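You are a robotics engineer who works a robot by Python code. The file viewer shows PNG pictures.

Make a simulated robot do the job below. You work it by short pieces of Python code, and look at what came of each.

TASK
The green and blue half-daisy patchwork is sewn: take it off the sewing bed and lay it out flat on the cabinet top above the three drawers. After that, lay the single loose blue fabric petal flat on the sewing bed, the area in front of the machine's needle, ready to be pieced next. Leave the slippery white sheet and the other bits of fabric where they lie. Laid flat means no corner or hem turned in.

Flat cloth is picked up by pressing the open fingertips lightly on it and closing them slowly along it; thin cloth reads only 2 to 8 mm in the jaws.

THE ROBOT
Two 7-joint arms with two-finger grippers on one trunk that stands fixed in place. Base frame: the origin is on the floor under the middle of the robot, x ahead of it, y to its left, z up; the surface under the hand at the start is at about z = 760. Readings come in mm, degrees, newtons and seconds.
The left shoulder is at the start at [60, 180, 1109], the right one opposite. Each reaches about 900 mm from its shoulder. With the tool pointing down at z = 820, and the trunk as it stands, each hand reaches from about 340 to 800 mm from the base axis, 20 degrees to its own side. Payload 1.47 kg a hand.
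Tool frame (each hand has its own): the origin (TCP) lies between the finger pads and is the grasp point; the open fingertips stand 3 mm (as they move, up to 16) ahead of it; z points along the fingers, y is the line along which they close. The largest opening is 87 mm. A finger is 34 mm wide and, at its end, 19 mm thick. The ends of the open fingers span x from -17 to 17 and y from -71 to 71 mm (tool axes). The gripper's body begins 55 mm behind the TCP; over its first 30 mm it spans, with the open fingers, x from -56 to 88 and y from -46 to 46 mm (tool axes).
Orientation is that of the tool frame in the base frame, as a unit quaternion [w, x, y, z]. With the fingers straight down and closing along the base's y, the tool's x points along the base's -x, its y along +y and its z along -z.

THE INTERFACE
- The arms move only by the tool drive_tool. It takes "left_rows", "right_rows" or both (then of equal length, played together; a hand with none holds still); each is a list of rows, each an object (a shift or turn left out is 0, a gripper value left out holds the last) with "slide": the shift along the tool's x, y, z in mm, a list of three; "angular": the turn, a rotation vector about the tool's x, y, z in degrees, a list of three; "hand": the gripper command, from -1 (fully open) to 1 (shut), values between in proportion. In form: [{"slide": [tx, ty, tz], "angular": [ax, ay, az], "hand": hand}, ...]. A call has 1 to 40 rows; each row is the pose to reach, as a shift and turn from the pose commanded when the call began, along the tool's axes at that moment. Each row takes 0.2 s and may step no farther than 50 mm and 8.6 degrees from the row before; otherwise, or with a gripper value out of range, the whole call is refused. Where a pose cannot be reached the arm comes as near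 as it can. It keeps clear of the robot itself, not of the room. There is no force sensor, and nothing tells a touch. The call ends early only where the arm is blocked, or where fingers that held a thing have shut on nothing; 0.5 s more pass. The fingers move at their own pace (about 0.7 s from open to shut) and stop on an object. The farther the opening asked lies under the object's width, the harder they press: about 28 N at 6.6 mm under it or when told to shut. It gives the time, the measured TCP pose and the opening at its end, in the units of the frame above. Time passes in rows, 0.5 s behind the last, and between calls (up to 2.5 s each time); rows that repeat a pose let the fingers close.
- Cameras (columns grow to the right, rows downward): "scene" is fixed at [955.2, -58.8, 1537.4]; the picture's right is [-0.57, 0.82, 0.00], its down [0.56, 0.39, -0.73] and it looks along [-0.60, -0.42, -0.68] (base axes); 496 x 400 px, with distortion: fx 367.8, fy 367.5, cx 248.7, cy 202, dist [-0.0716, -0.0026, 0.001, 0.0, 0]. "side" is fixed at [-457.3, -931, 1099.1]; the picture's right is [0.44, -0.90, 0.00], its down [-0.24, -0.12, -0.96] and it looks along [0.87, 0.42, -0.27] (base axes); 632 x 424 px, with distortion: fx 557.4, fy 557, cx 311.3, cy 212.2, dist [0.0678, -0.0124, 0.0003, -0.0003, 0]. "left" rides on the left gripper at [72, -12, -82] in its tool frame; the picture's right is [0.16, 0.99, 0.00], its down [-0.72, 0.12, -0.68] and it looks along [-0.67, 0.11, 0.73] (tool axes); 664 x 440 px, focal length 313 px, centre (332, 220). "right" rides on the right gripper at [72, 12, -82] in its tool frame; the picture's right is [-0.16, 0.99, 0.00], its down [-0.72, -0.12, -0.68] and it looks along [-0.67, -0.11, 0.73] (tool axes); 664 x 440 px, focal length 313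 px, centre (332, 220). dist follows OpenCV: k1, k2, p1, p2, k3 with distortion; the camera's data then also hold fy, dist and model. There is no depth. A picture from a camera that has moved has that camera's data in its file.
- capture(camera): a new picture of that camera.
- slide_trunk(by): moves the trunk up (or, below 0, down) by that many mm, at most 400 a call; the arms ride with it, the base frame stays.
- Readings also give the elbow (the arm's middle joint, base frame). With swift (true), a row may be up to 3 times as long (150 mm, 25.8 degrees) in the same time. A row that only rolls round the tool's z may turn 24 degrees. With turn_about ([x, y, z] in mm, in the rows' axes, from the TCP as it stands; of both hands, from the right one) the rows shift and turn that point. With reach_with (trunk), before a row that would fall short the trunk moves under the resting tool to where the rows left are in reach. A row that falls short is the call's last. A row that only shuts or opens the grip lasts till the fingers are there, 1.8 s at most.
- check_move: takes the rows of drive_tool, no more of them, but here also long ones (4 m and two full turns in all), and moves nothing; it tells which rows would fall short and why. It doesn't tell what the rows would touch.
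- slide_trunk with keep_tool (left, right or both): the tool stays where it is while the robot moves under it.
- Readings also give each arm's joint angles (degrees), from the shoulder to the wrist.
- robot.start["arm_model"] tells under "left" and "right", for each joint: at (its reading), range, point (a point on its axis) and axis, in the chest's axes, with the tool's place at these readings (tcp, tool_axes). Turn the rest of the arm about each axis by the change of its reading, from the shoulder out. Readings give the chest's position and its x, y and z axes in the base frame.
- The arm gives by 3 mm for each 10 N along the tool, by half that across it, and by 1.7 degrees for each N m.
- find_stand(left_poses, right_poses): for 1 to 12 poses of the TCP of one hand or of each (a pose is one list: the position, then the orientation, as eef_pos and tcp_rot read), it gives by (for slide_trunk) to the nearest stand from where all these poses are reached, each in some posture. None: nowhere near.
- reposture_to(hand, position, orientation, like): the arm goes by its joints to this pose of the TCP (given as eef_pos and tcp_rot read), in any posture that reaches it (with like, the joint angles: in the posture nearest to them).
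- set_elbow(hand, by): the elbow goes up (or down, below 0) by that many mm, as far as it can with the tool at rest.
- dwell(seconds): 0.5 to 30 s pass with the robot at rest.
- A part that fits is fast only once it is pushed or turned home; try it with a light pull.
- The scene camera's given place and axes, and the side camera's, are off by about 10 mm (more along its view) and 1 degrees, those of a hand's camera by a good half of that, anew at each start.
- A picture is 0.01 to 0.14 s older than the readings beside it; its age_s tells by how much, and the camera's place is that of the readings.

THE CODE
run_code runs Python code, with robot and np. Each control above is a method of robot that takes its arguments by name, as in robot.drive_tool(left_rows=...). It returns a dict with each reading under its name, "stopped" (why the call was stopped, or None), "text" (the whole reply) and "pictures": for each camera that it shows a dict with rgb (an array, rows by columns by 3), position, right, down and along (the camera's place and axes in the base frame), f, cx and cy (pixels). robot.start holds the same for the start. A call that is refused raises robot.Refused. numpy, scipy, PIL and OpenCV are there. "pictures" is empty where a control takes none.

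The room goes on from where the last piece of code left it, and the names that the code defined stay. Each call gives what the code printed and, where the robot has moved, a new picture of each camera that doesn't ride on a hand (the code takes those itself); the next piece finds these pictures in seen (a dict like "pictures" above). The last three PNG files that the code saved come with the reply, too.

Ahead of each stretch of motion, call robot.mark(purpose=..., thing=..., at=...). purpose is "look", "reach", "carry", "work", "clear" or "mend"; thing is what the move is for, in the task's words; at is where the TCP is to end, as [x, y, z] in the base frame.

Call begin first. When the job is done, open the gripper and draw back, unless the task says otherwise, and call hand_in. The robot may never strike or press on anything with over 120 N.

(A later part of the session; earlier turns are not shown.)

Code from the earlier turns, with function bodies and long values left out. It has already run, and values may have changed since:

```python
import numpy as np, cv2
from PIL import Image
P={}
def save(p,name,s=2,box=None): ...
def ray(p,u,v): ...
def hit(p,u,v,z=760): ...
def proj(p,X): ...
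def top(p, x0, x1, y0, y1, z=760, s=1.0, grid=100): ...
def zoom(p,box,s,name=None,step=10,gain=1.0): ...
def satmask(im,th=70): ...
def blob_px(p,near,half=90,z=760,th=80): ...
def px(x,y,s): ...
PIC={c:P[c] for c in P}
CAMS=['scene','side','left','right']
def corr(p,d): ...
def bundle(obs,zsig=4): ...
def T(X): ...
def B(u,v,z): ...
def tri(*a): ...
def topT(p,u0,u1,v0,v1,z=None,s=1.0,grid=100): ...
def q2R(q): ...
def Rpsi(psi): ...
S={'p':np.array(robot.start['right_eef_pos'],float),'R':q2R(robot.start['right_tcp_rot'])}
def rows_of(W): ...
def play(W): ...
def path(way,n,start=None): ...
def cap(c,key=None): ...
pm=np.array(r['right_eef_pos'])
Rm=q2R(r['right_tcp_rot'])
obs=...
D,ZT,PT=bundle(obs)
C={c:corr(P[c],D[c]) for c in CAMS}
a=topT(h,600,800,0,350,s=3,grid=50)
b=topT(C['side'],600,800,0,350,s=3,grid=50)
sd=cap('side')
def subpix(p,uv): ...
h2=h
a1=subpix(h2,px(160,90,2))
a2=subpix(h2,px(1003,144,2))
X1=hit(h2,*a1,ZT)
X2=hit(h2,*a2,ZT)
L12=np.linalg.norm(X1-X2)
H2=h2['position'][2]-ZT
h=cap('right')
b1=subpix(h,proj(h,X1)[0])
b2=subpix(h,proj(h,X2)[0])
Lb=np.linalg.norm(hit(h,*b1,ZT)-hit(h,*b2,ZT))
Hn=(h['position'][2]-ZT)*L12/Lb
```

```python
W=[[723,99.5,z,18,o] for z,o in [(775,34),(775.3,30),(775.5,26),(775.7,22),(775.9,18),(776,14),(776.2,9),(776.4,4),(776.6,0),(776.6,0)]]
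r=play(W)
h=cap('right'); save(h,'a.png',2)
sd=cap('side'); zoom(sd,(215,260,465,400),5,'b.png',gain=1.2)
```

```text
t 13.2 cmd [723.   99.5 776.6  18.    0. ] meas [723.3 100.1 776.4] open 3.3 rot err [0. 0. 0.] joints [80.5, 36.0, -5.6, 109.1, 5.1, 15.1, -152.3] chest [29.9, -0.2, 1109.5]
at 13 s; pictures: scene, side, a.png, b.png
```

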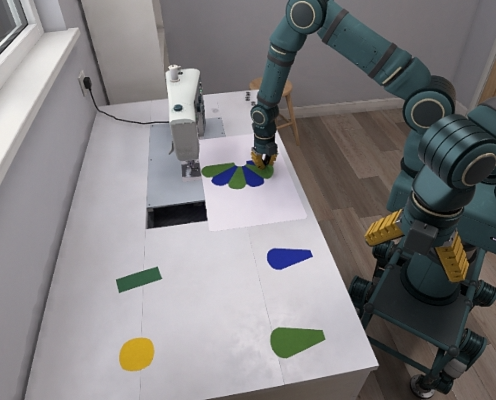

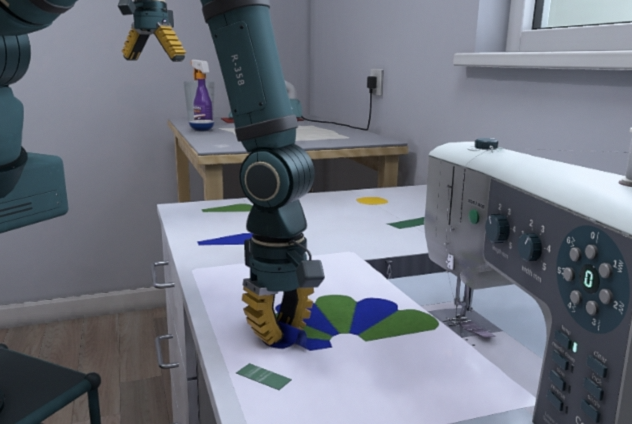

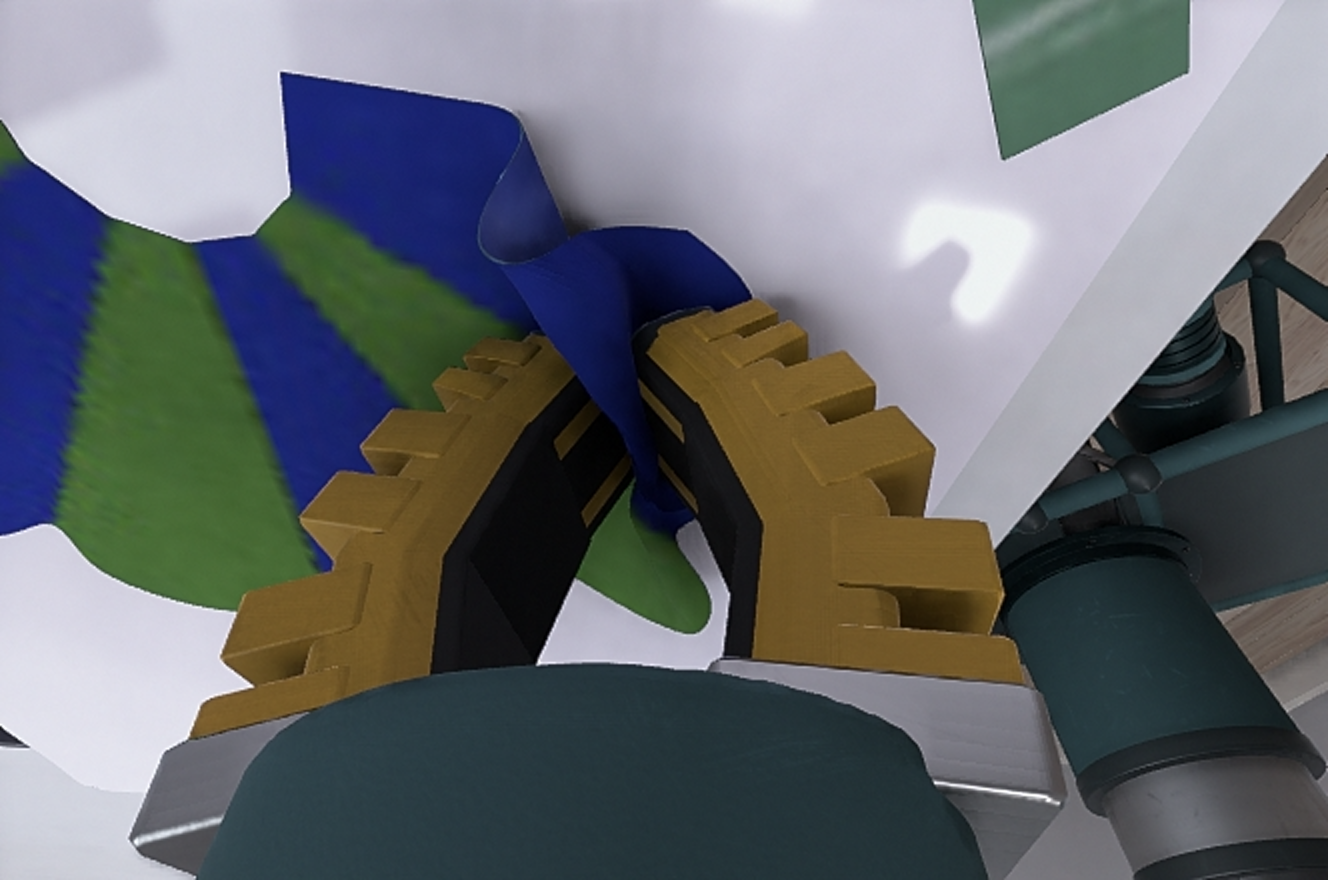

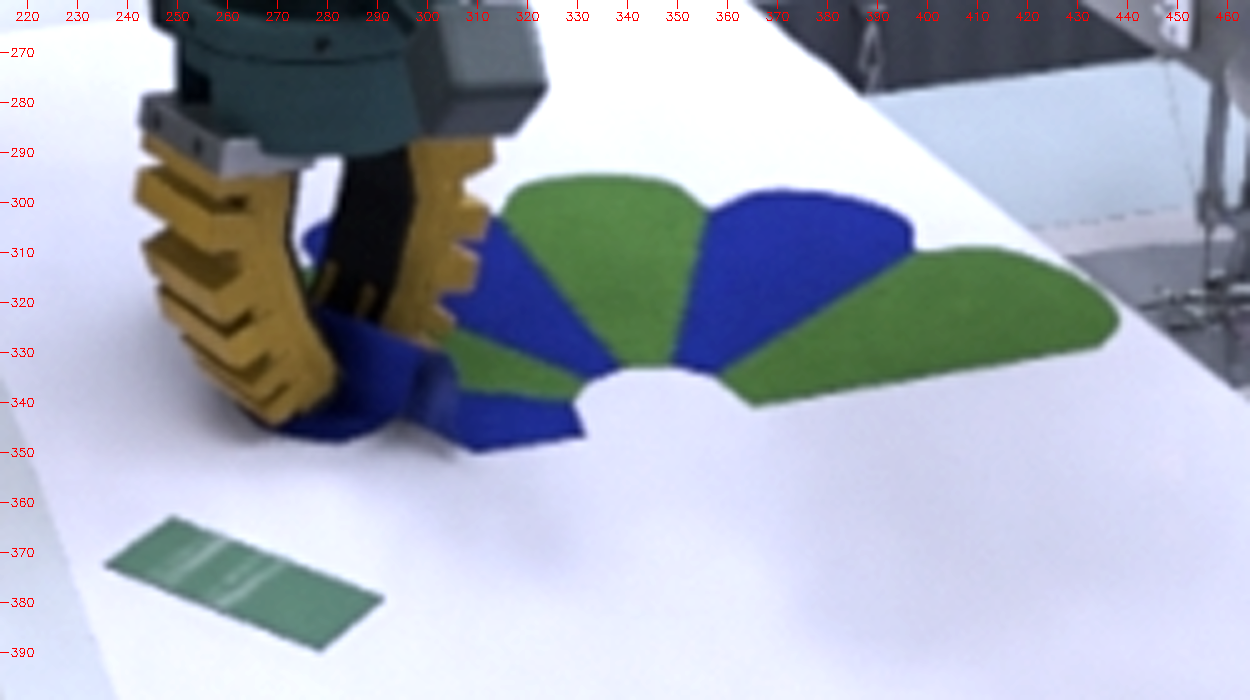

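```python
robot.mark(purpose='carry',thing='half-daisy patchwork',at=[float(a) for a in B(140,325,777)])
r=play(path([[712,115,885,14,0]],7))
h=cap('right'); save(h,'a.png',2)
sd=cap('side'); zoom(sd,(200,180,465,400),4,'b.png',gain=1.2)
sc=cap('scene'); zoom(sc,(170,90,330,240),6,'c.png',gain=1.1)
```

```text
max step 19.7 0.7
t 15.0 cmd [712. 115. 885.  14.   0.] meas [712.9 114.4 886. ] open 3.3 rot err [-0.1  0.2 -0.1] joints [73.4, 21.0, -10.4, 112.7, 2.1, 26.6, -143.6] chest [30.0, -0.3, 1109.5]
at 15 s; pictures: scene, side, a.png, b.png, c.png
```

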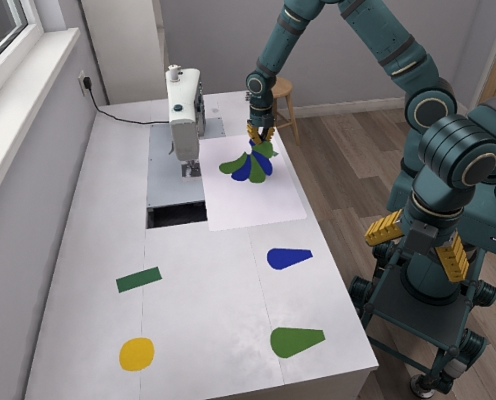

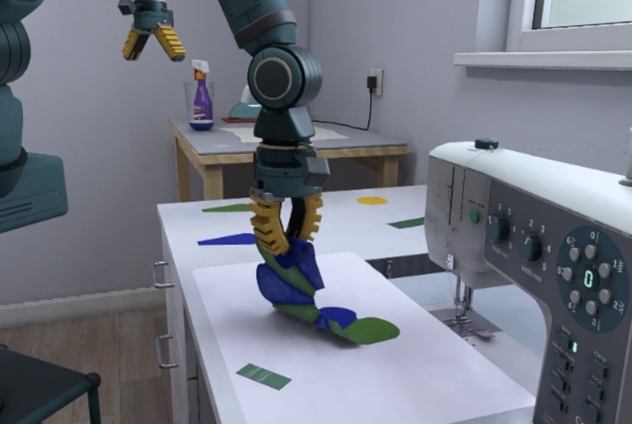

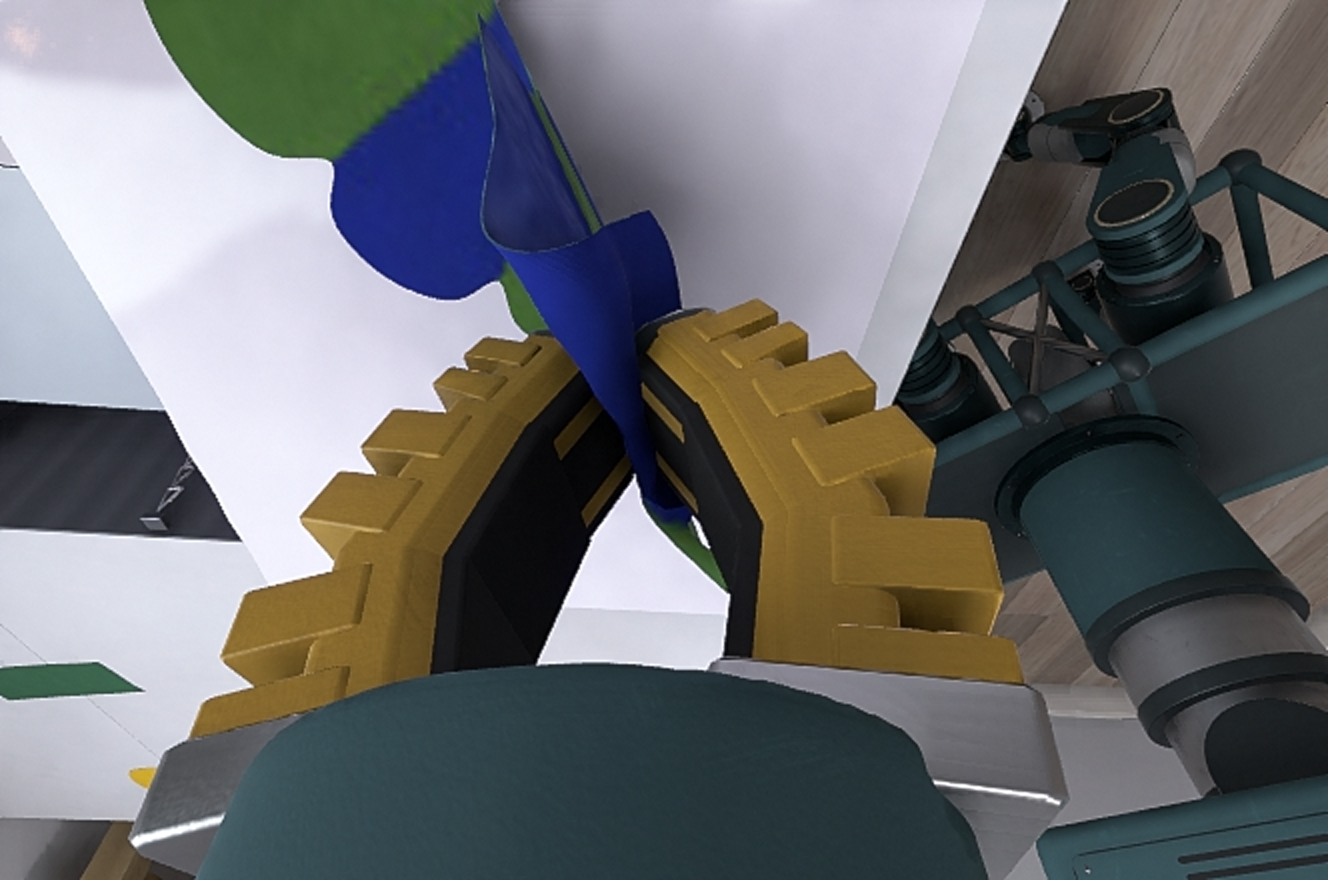

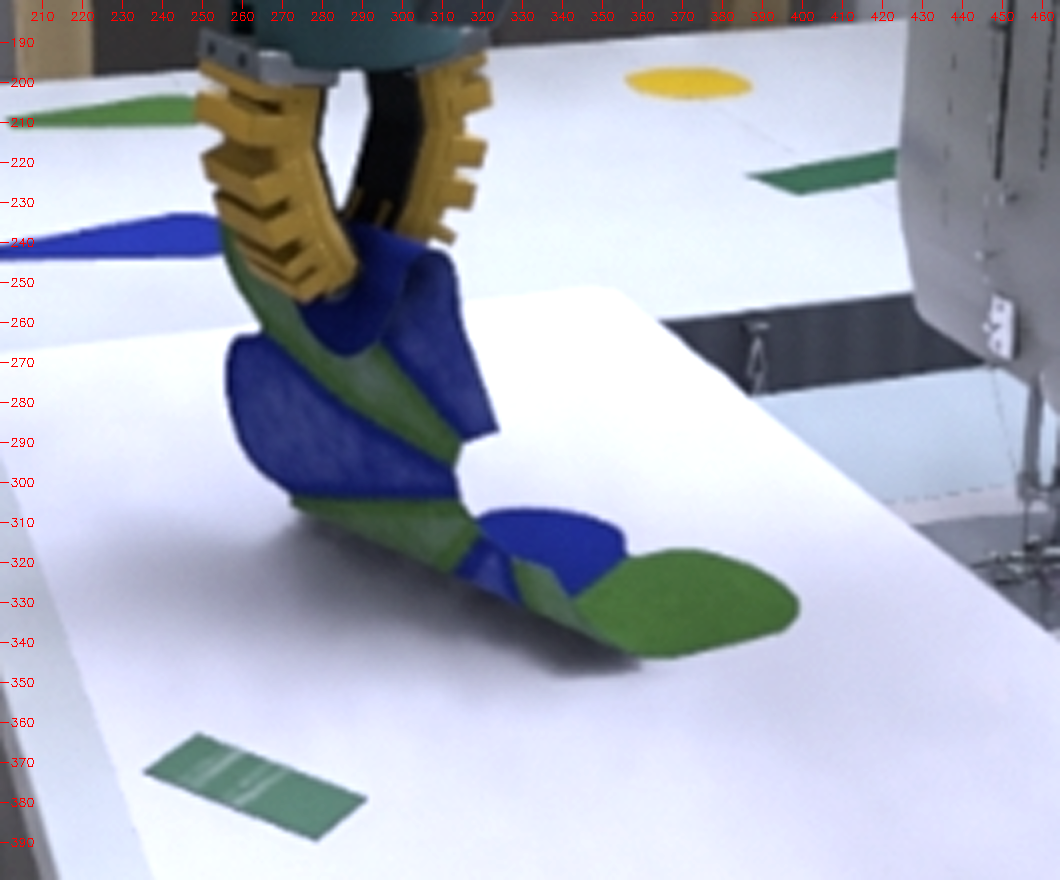

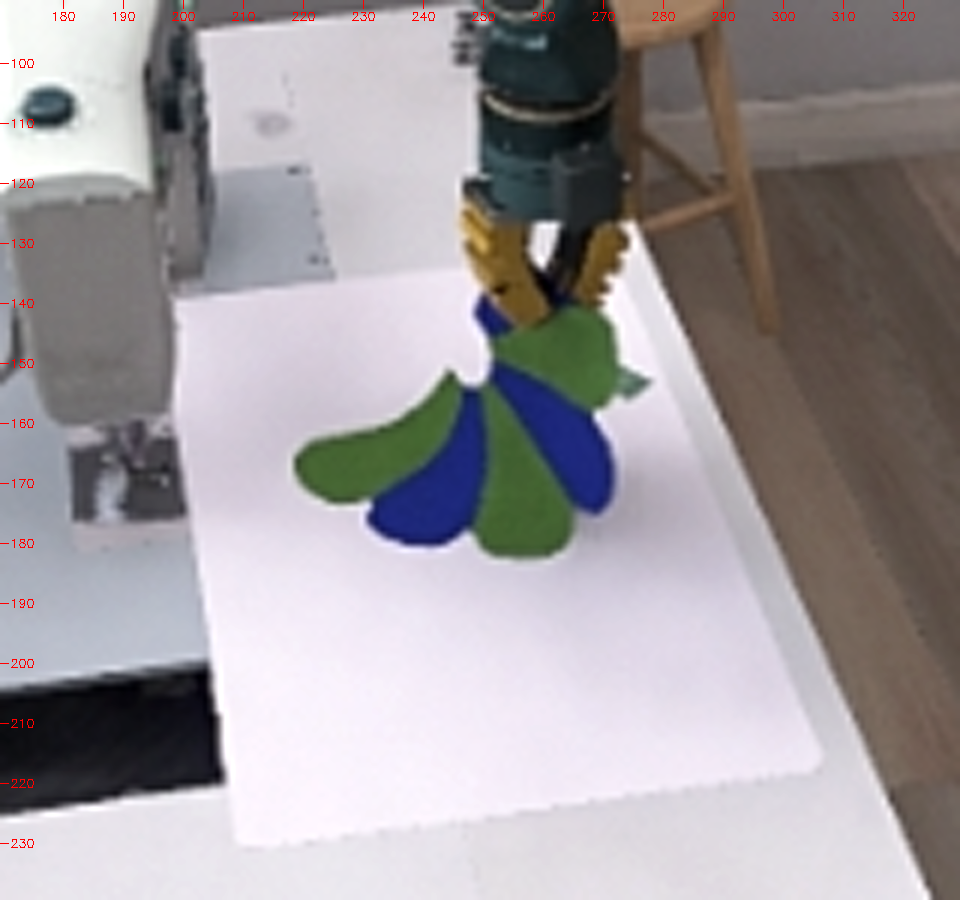

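```python
a=T(hit(sd,352,341,ZT+3)); b=T(hit(sd,276,307,ZT+5)); print(a,b,np.degrees(np.arctan2(*(a-b)[1::-1])))
W=path([[690,135,985,6,0],[570,220,1030,-48,0],[385,325,1020,-108,0]],20)
d=np.abs(np.diff(np.r_[S['w'][3],W[:,3]])).max()
if d>8.5:
    W=path([[690,135,985,6,0],[570,220,1030,-48,0],[385,325,1020,-108,0]],int(np.ceil(20*d/8.3)))
print(len(W),robot.check_move(right_rows=rows_of(W))['text'])
r=play(W)
h=cap('right'); save(h,'a.png',2)
sd=cap('side'); zoom(sd,(230,40,430,260),4,'b.png',gain=1.2)
sc=cap('scene'); zoom(sc,(100,120,330,330),5,'c.png',gain=1.1)
```

```text
[767.6 181.7 763.6] [649.5 117.2 765.6] 28.609121363801936
max step 34.7 10.0
max step 28.4 8.3
24 every row is in reach
t 20.4 cmd [ 385.  325. 1020. -108.    0.] meas [ 384.4  327.6 1021.7] open 3.3 rot err [-0.1 -0.1 -0. ] joints [21.6, 29.7, -19.4, 81.3, -7.3, 58.0, 28.4] chest [30.0, -0.1, 1109.5]
at 21 s; pictures: scene, side, a.png, b.png, c.png
```

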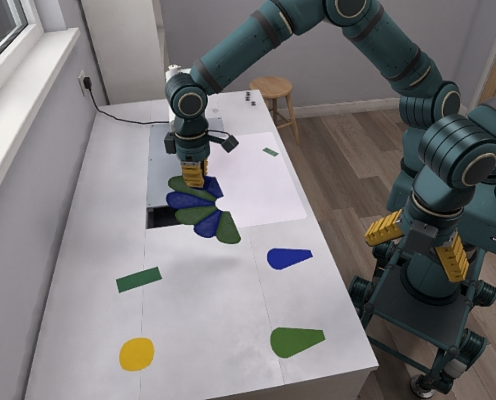

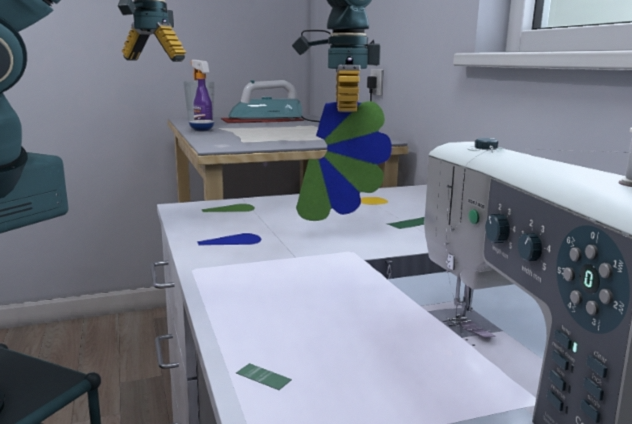

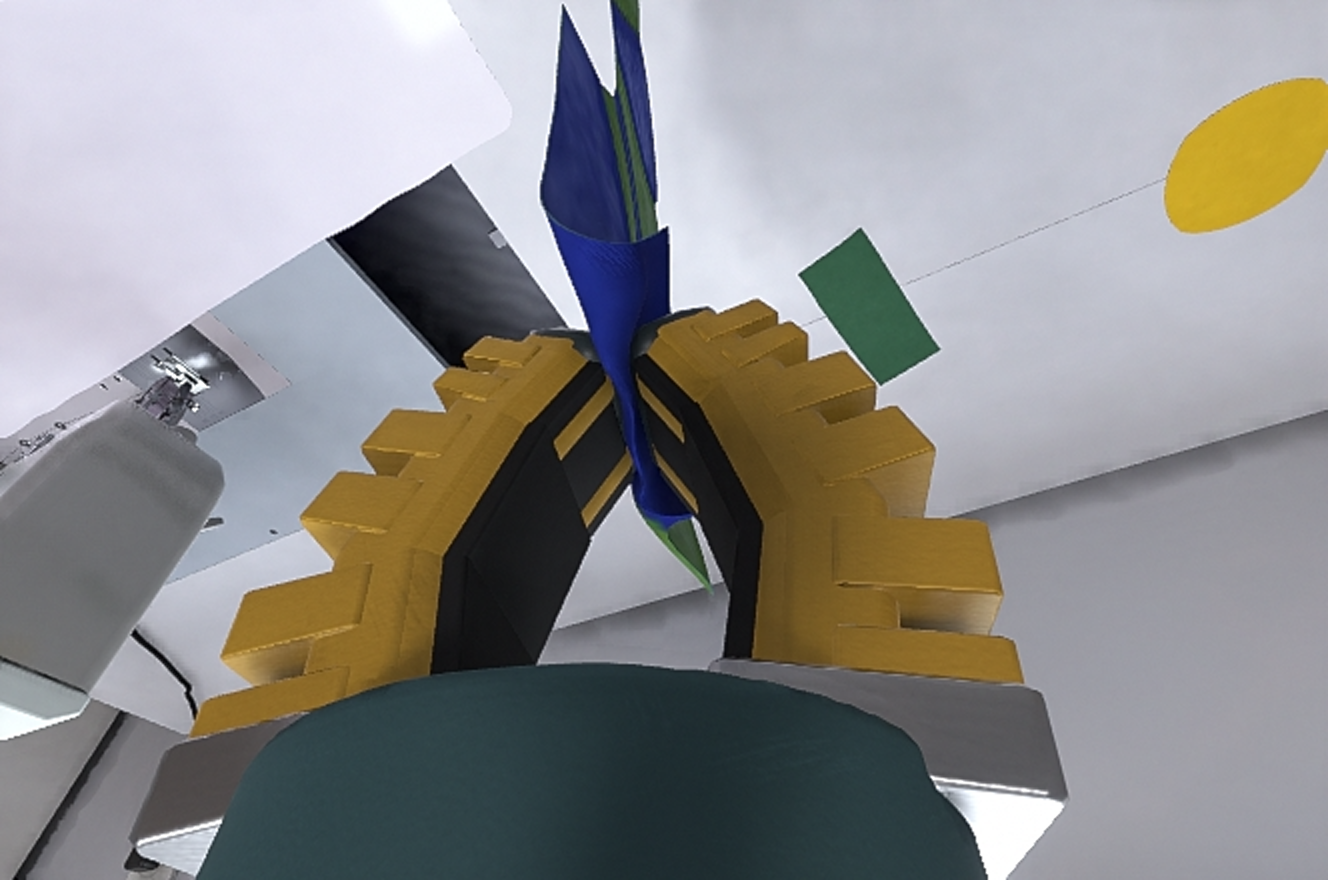

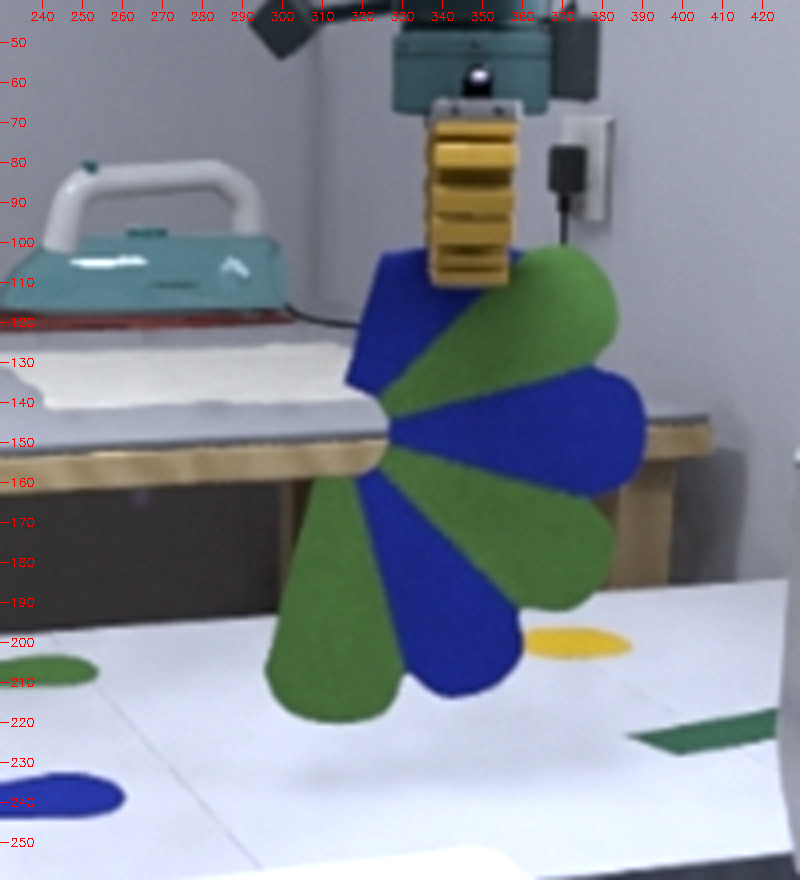

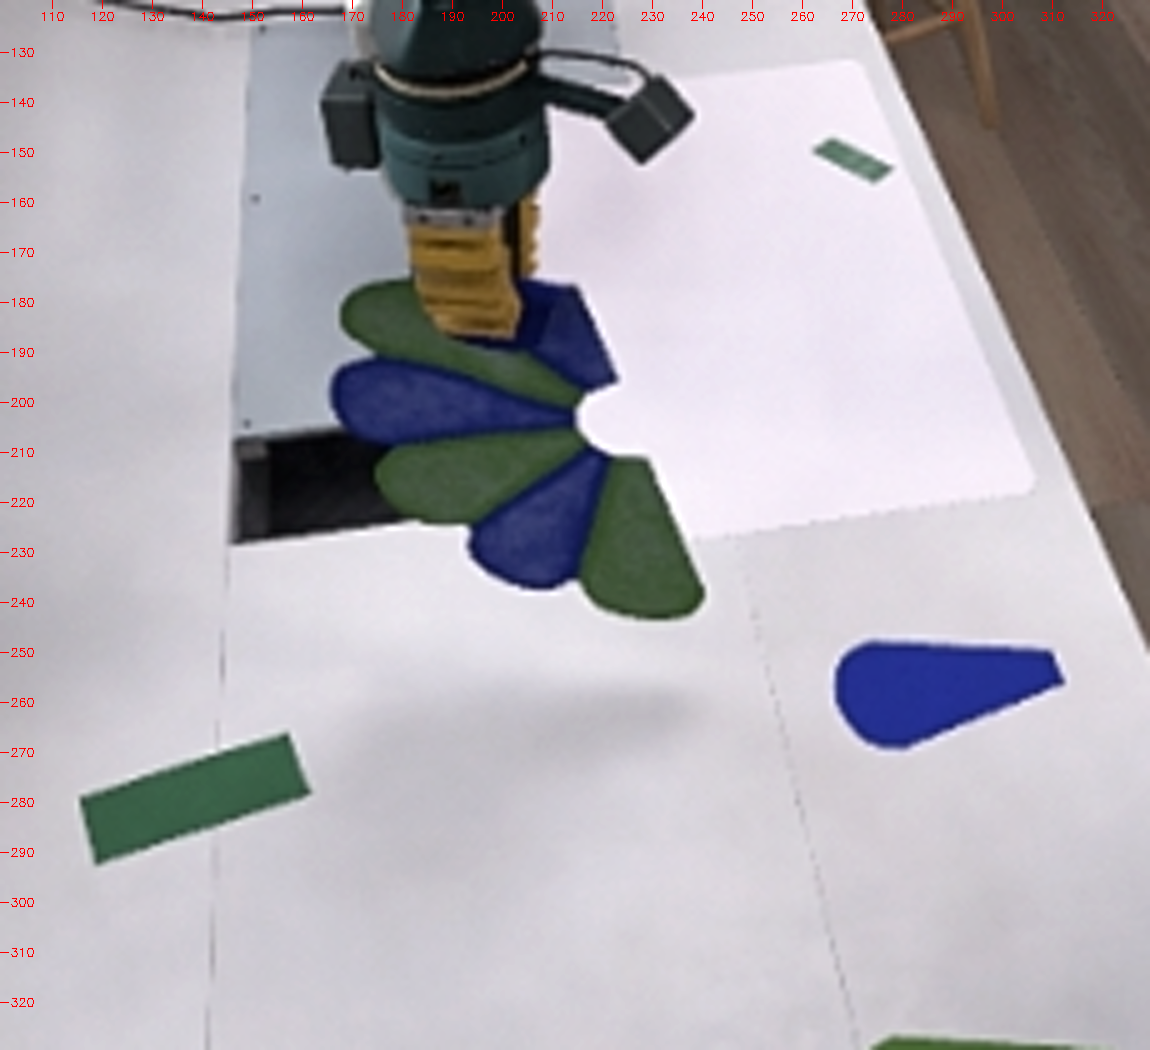

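```python
pts={'corner low':((296,207),(240,238.5)),'notch56':((330,207),(215,235)),'notch45':((359,191),(196,224)),'notch34':((375,163),(179,208.5)),'notch23':((376,131),(175,191)),'p1':((308,158.5),(229,211)),'p2':((316,135),(223,195.5)),'bottom':((313,220),(229,243))}
for k,(a,b) in pts.items(): print(k,T(tri((sd,a),(sc,b))))
```

```text
corner low [353.8 240.5 824.5]
notch56 [376.3 302.1 825.7]
notch45 [395.9 349.4 857.5]
notch34 [400.9 381.4 911.7]
notch23 [397.9 382.2 971.3]
p1 [361.6 262.1 919.1]
p2 [370.1 273.5 963.6]
bottom [366.3 269.8 799.3]
at 21 s; pictures: none, as the robot has not moved
```

```python
W=path([[368,326,985,-98,0],[325,327,950,-94,0],[215,328,860,-93,0],[128,328,802,-93,0]],20)
print(robot.check_move(right_rows=rows_of(W))['text'])
r=play(W)
h=cap('right'); save(h,'a.png',2)
sd=cap('side'); zoom(sd,(240,150,400,260),7,'b.png',gain=1.2)
sc=cap('scene'); zoom(sc,(100,230,330,390),5,'c.png',gain=1.1)
```

```text
max step 23.5 3.3
every row is in reach
t 25.0 cmd [128. 328. 802. -93.   0.] meas [127.1 327.8 803. ] open 3.3 rot err [ 0.2 -0.2  0. ] joints [12.3, 69.0, -14.8, 53.6, -7.1, 52.3, 35.0] chest [29.9, -0.2, 1109.5]
at 25 s; pictures: scene, side, a.png, b.png, c.png
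```

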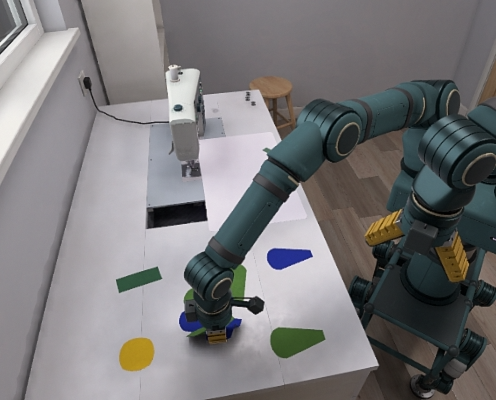

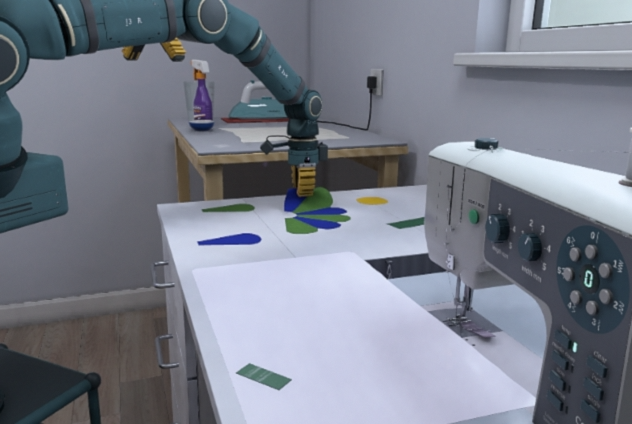

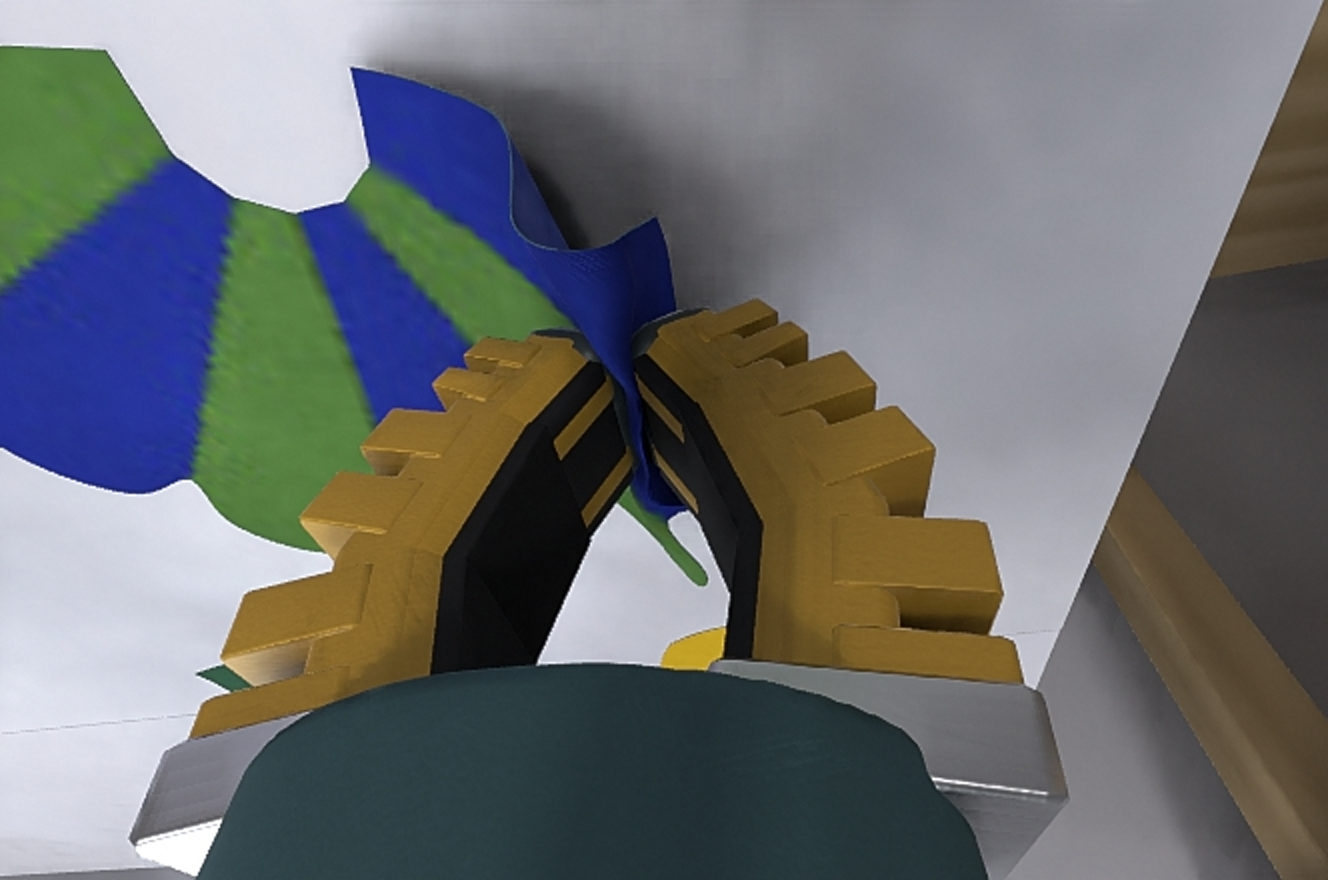

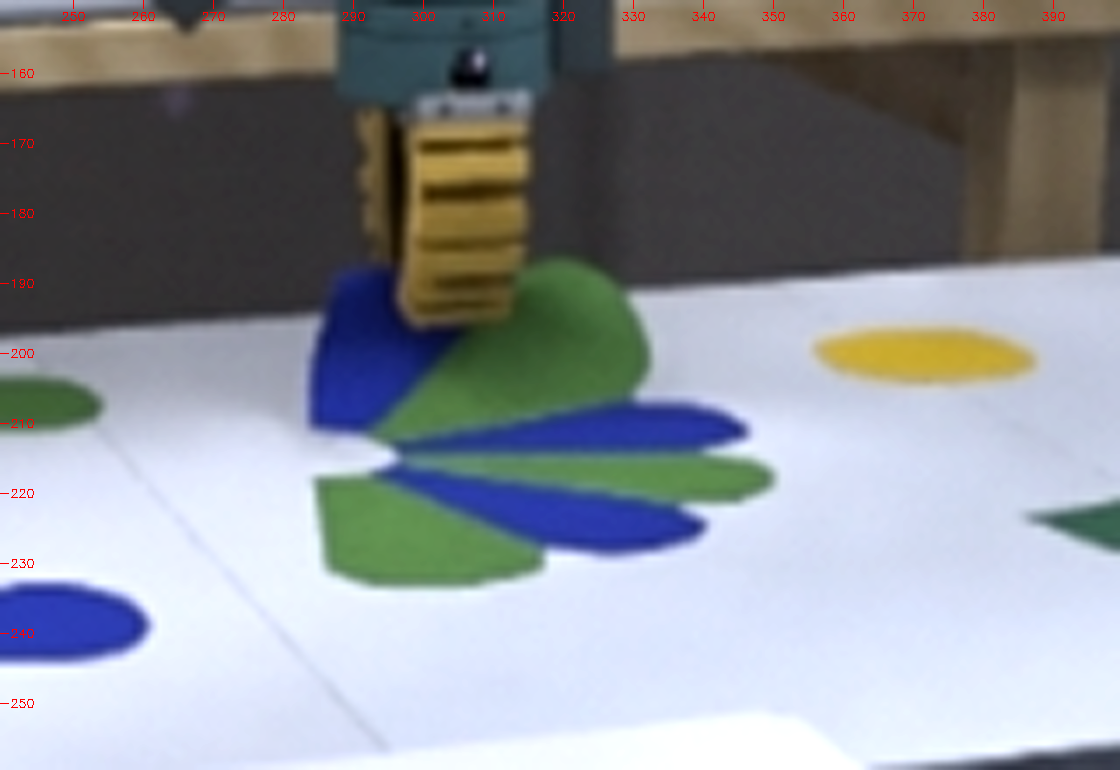

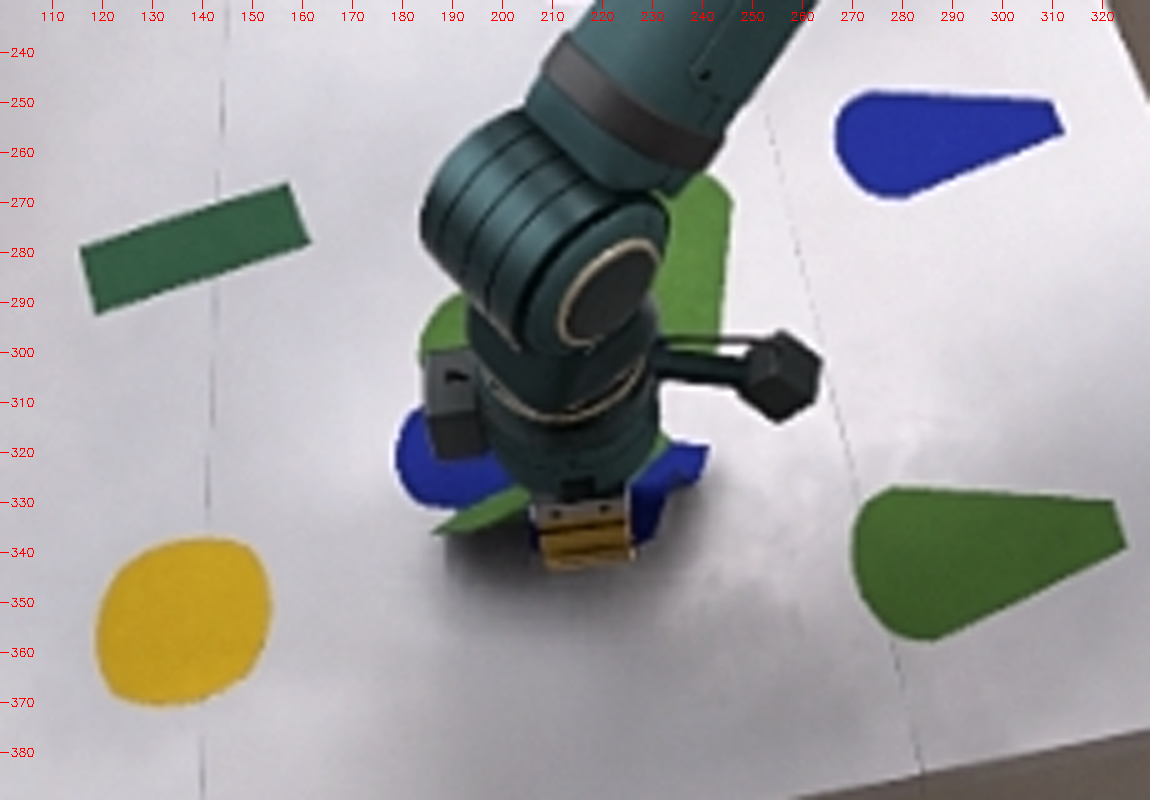

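```python
r=play(path([[130,328,793,-93,0],[136,328,776.5,-93,0]],5))
h=cap('right'); save(h,'a.png',2)
sd=cap('side'); zoom(sd,(240,150,400,260),7,'b.png',gain=1.2)
sc=cap('scene'); zoom(sc,(150,250,280,370),7,'c.png',gain=1.1)
```

```text
max step 6.9 0.0
t 26.3 cmd [136.  328.  776.5 -93.    0. ] meas [136.8 328.3 776.8] open 3.3 rot err [ 0.1 -0.2  0. ] joints [13.6, 71.3, -14.7, 53.0, -7.0, 50.2, 34.5] chest [29.9, -0.2, 1109.5]
at 26 s; pictures: scene, side, a.png, b.png, c.png
```

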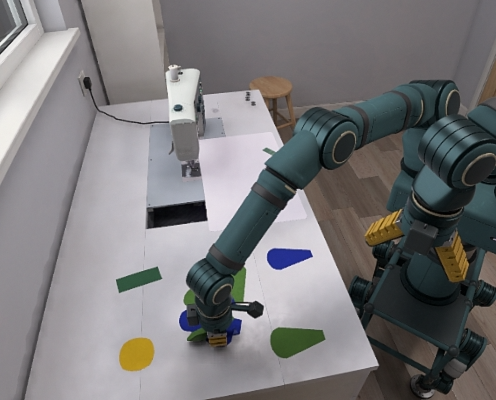

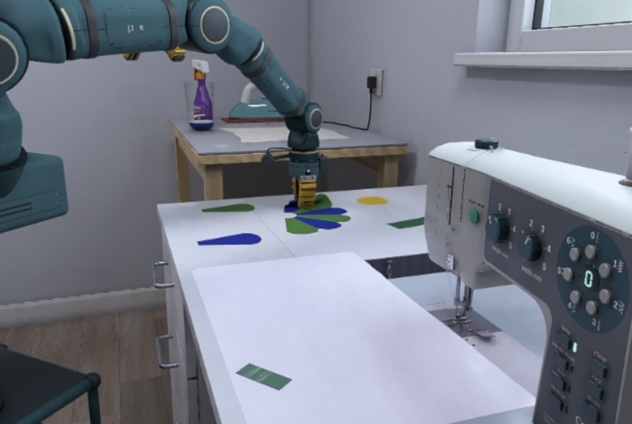

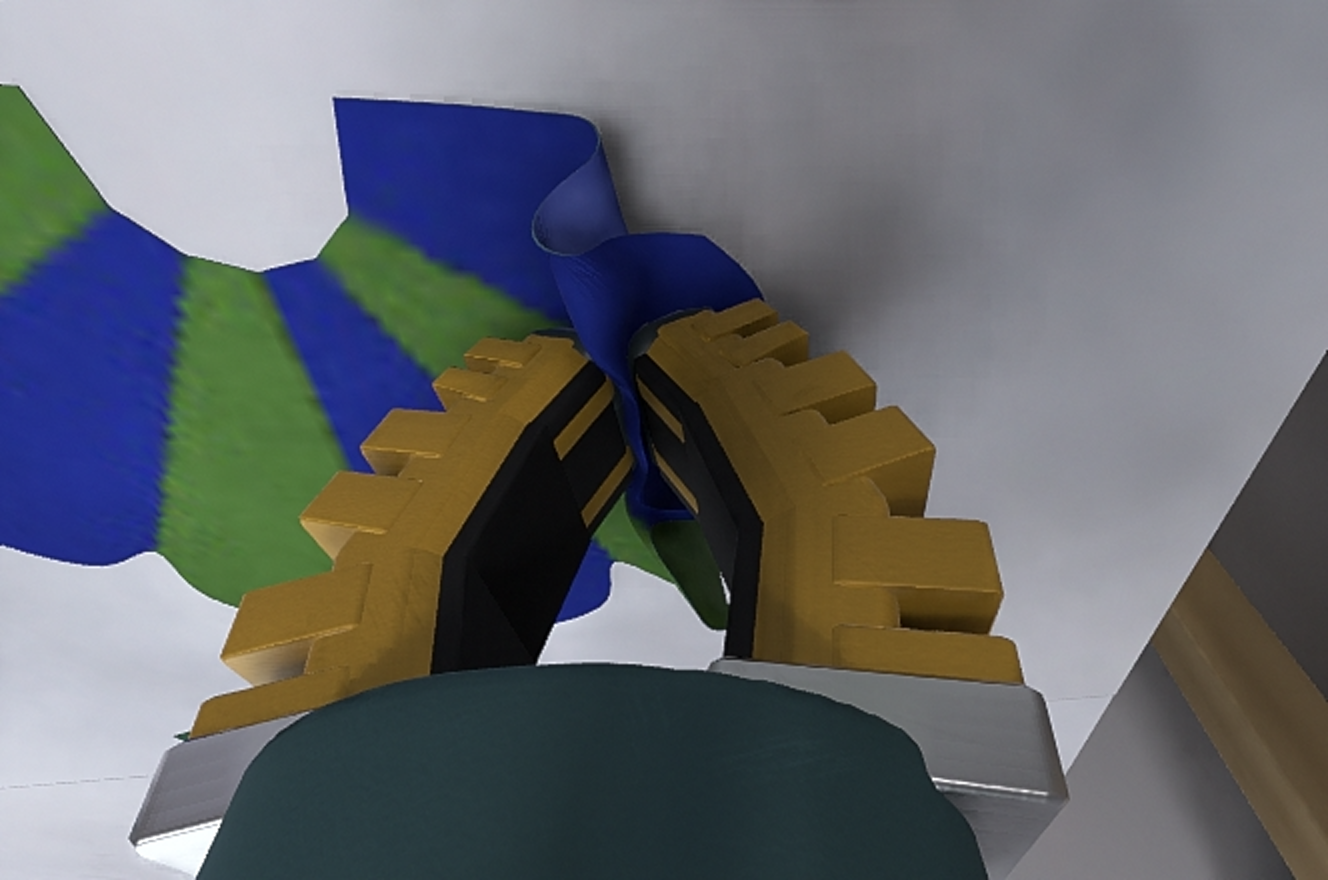

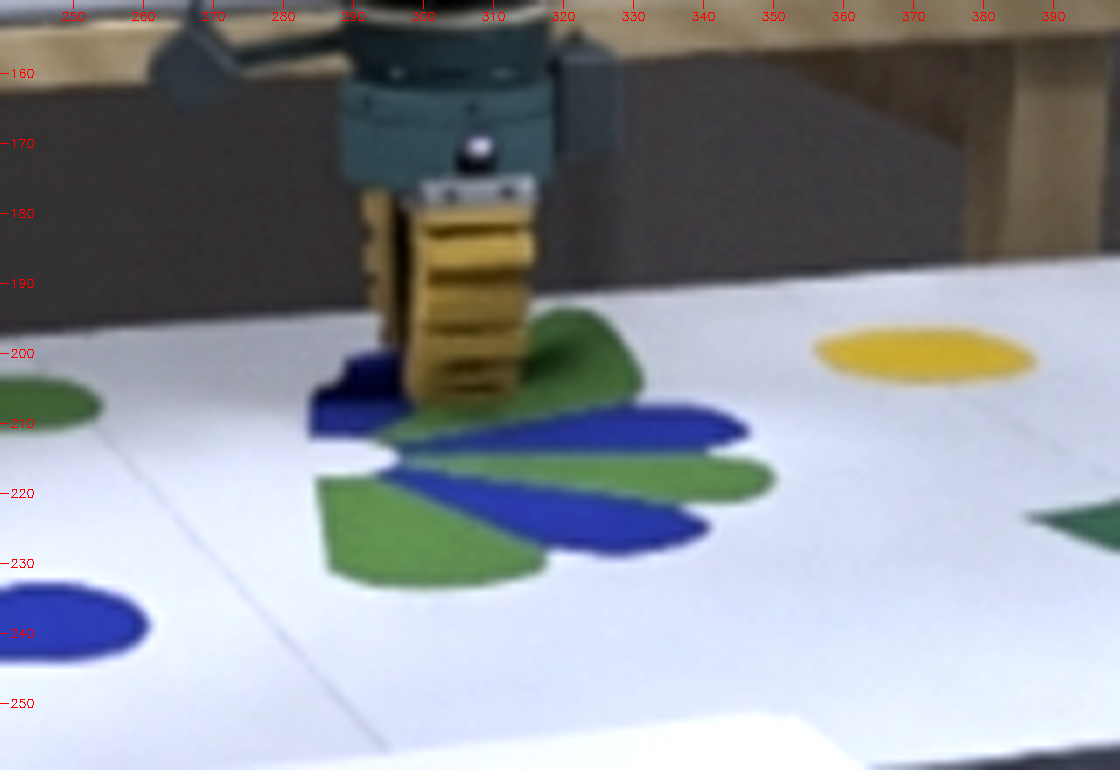

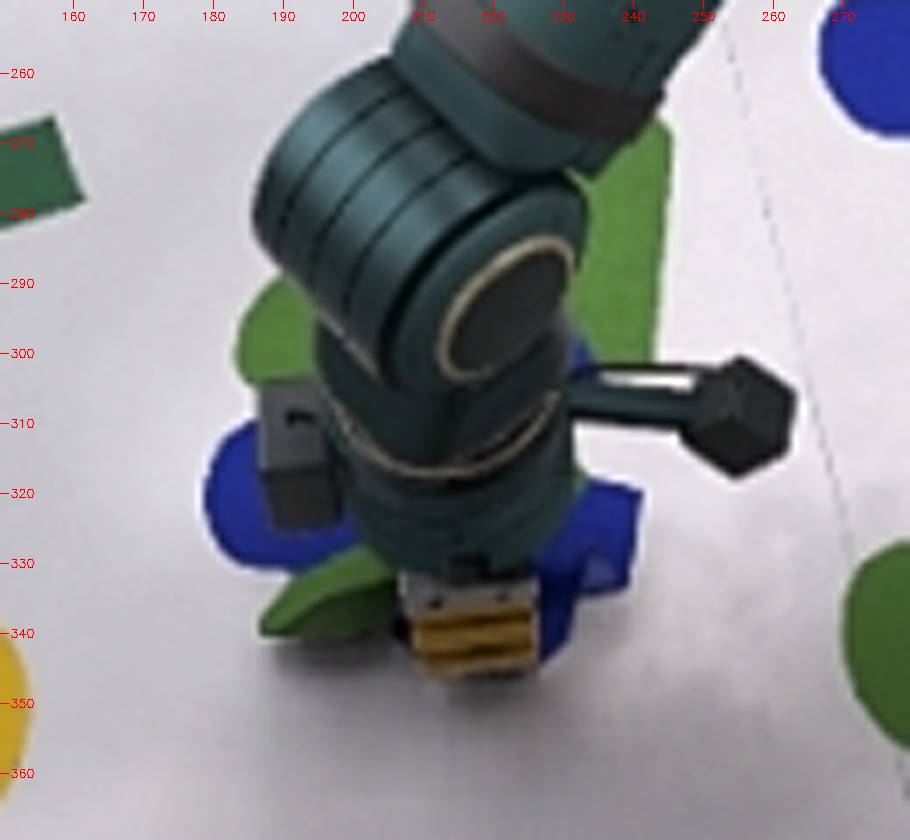

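```python
robot.mark(purpose='work',thing='half-daisy patchwork',at=[float(a) for a in B(100,328,776)])
W=[[u,328,z,-93,o] for u,z,o in [(131,777,0),(124,777,0),(119,775.5,0),(116,774.8,8),(113,774.8,14),(110,775,20),(107,775.3,26),(104,775.5,32),(101,775.8,37),(99,776,41)]]
r=play(W)
h=cap('right'); save(h,'a.png',2)
sd=cap('side'); zoom(sd,(240,150,400,260),7,'b.png',gain=1.2)
sc=cap('scene'); zoom(sc,(150,250,280,380),7,'c.png',gain=1.1)
```

```text
t 29.2 cmd [ 99. 328. 776. -93.  41.] meas [ 98.9 328.8 777.5] open 43.4 rot err [-0.1 -0.2  0.2] joints [12.0, 76.3, -14.5, 43.4, -6.5, 55.4, 36.6] chest [29.7, -0.1, 1109.6]
at 29 s; pictures: scene, side, a.png, b.png, c.png
```

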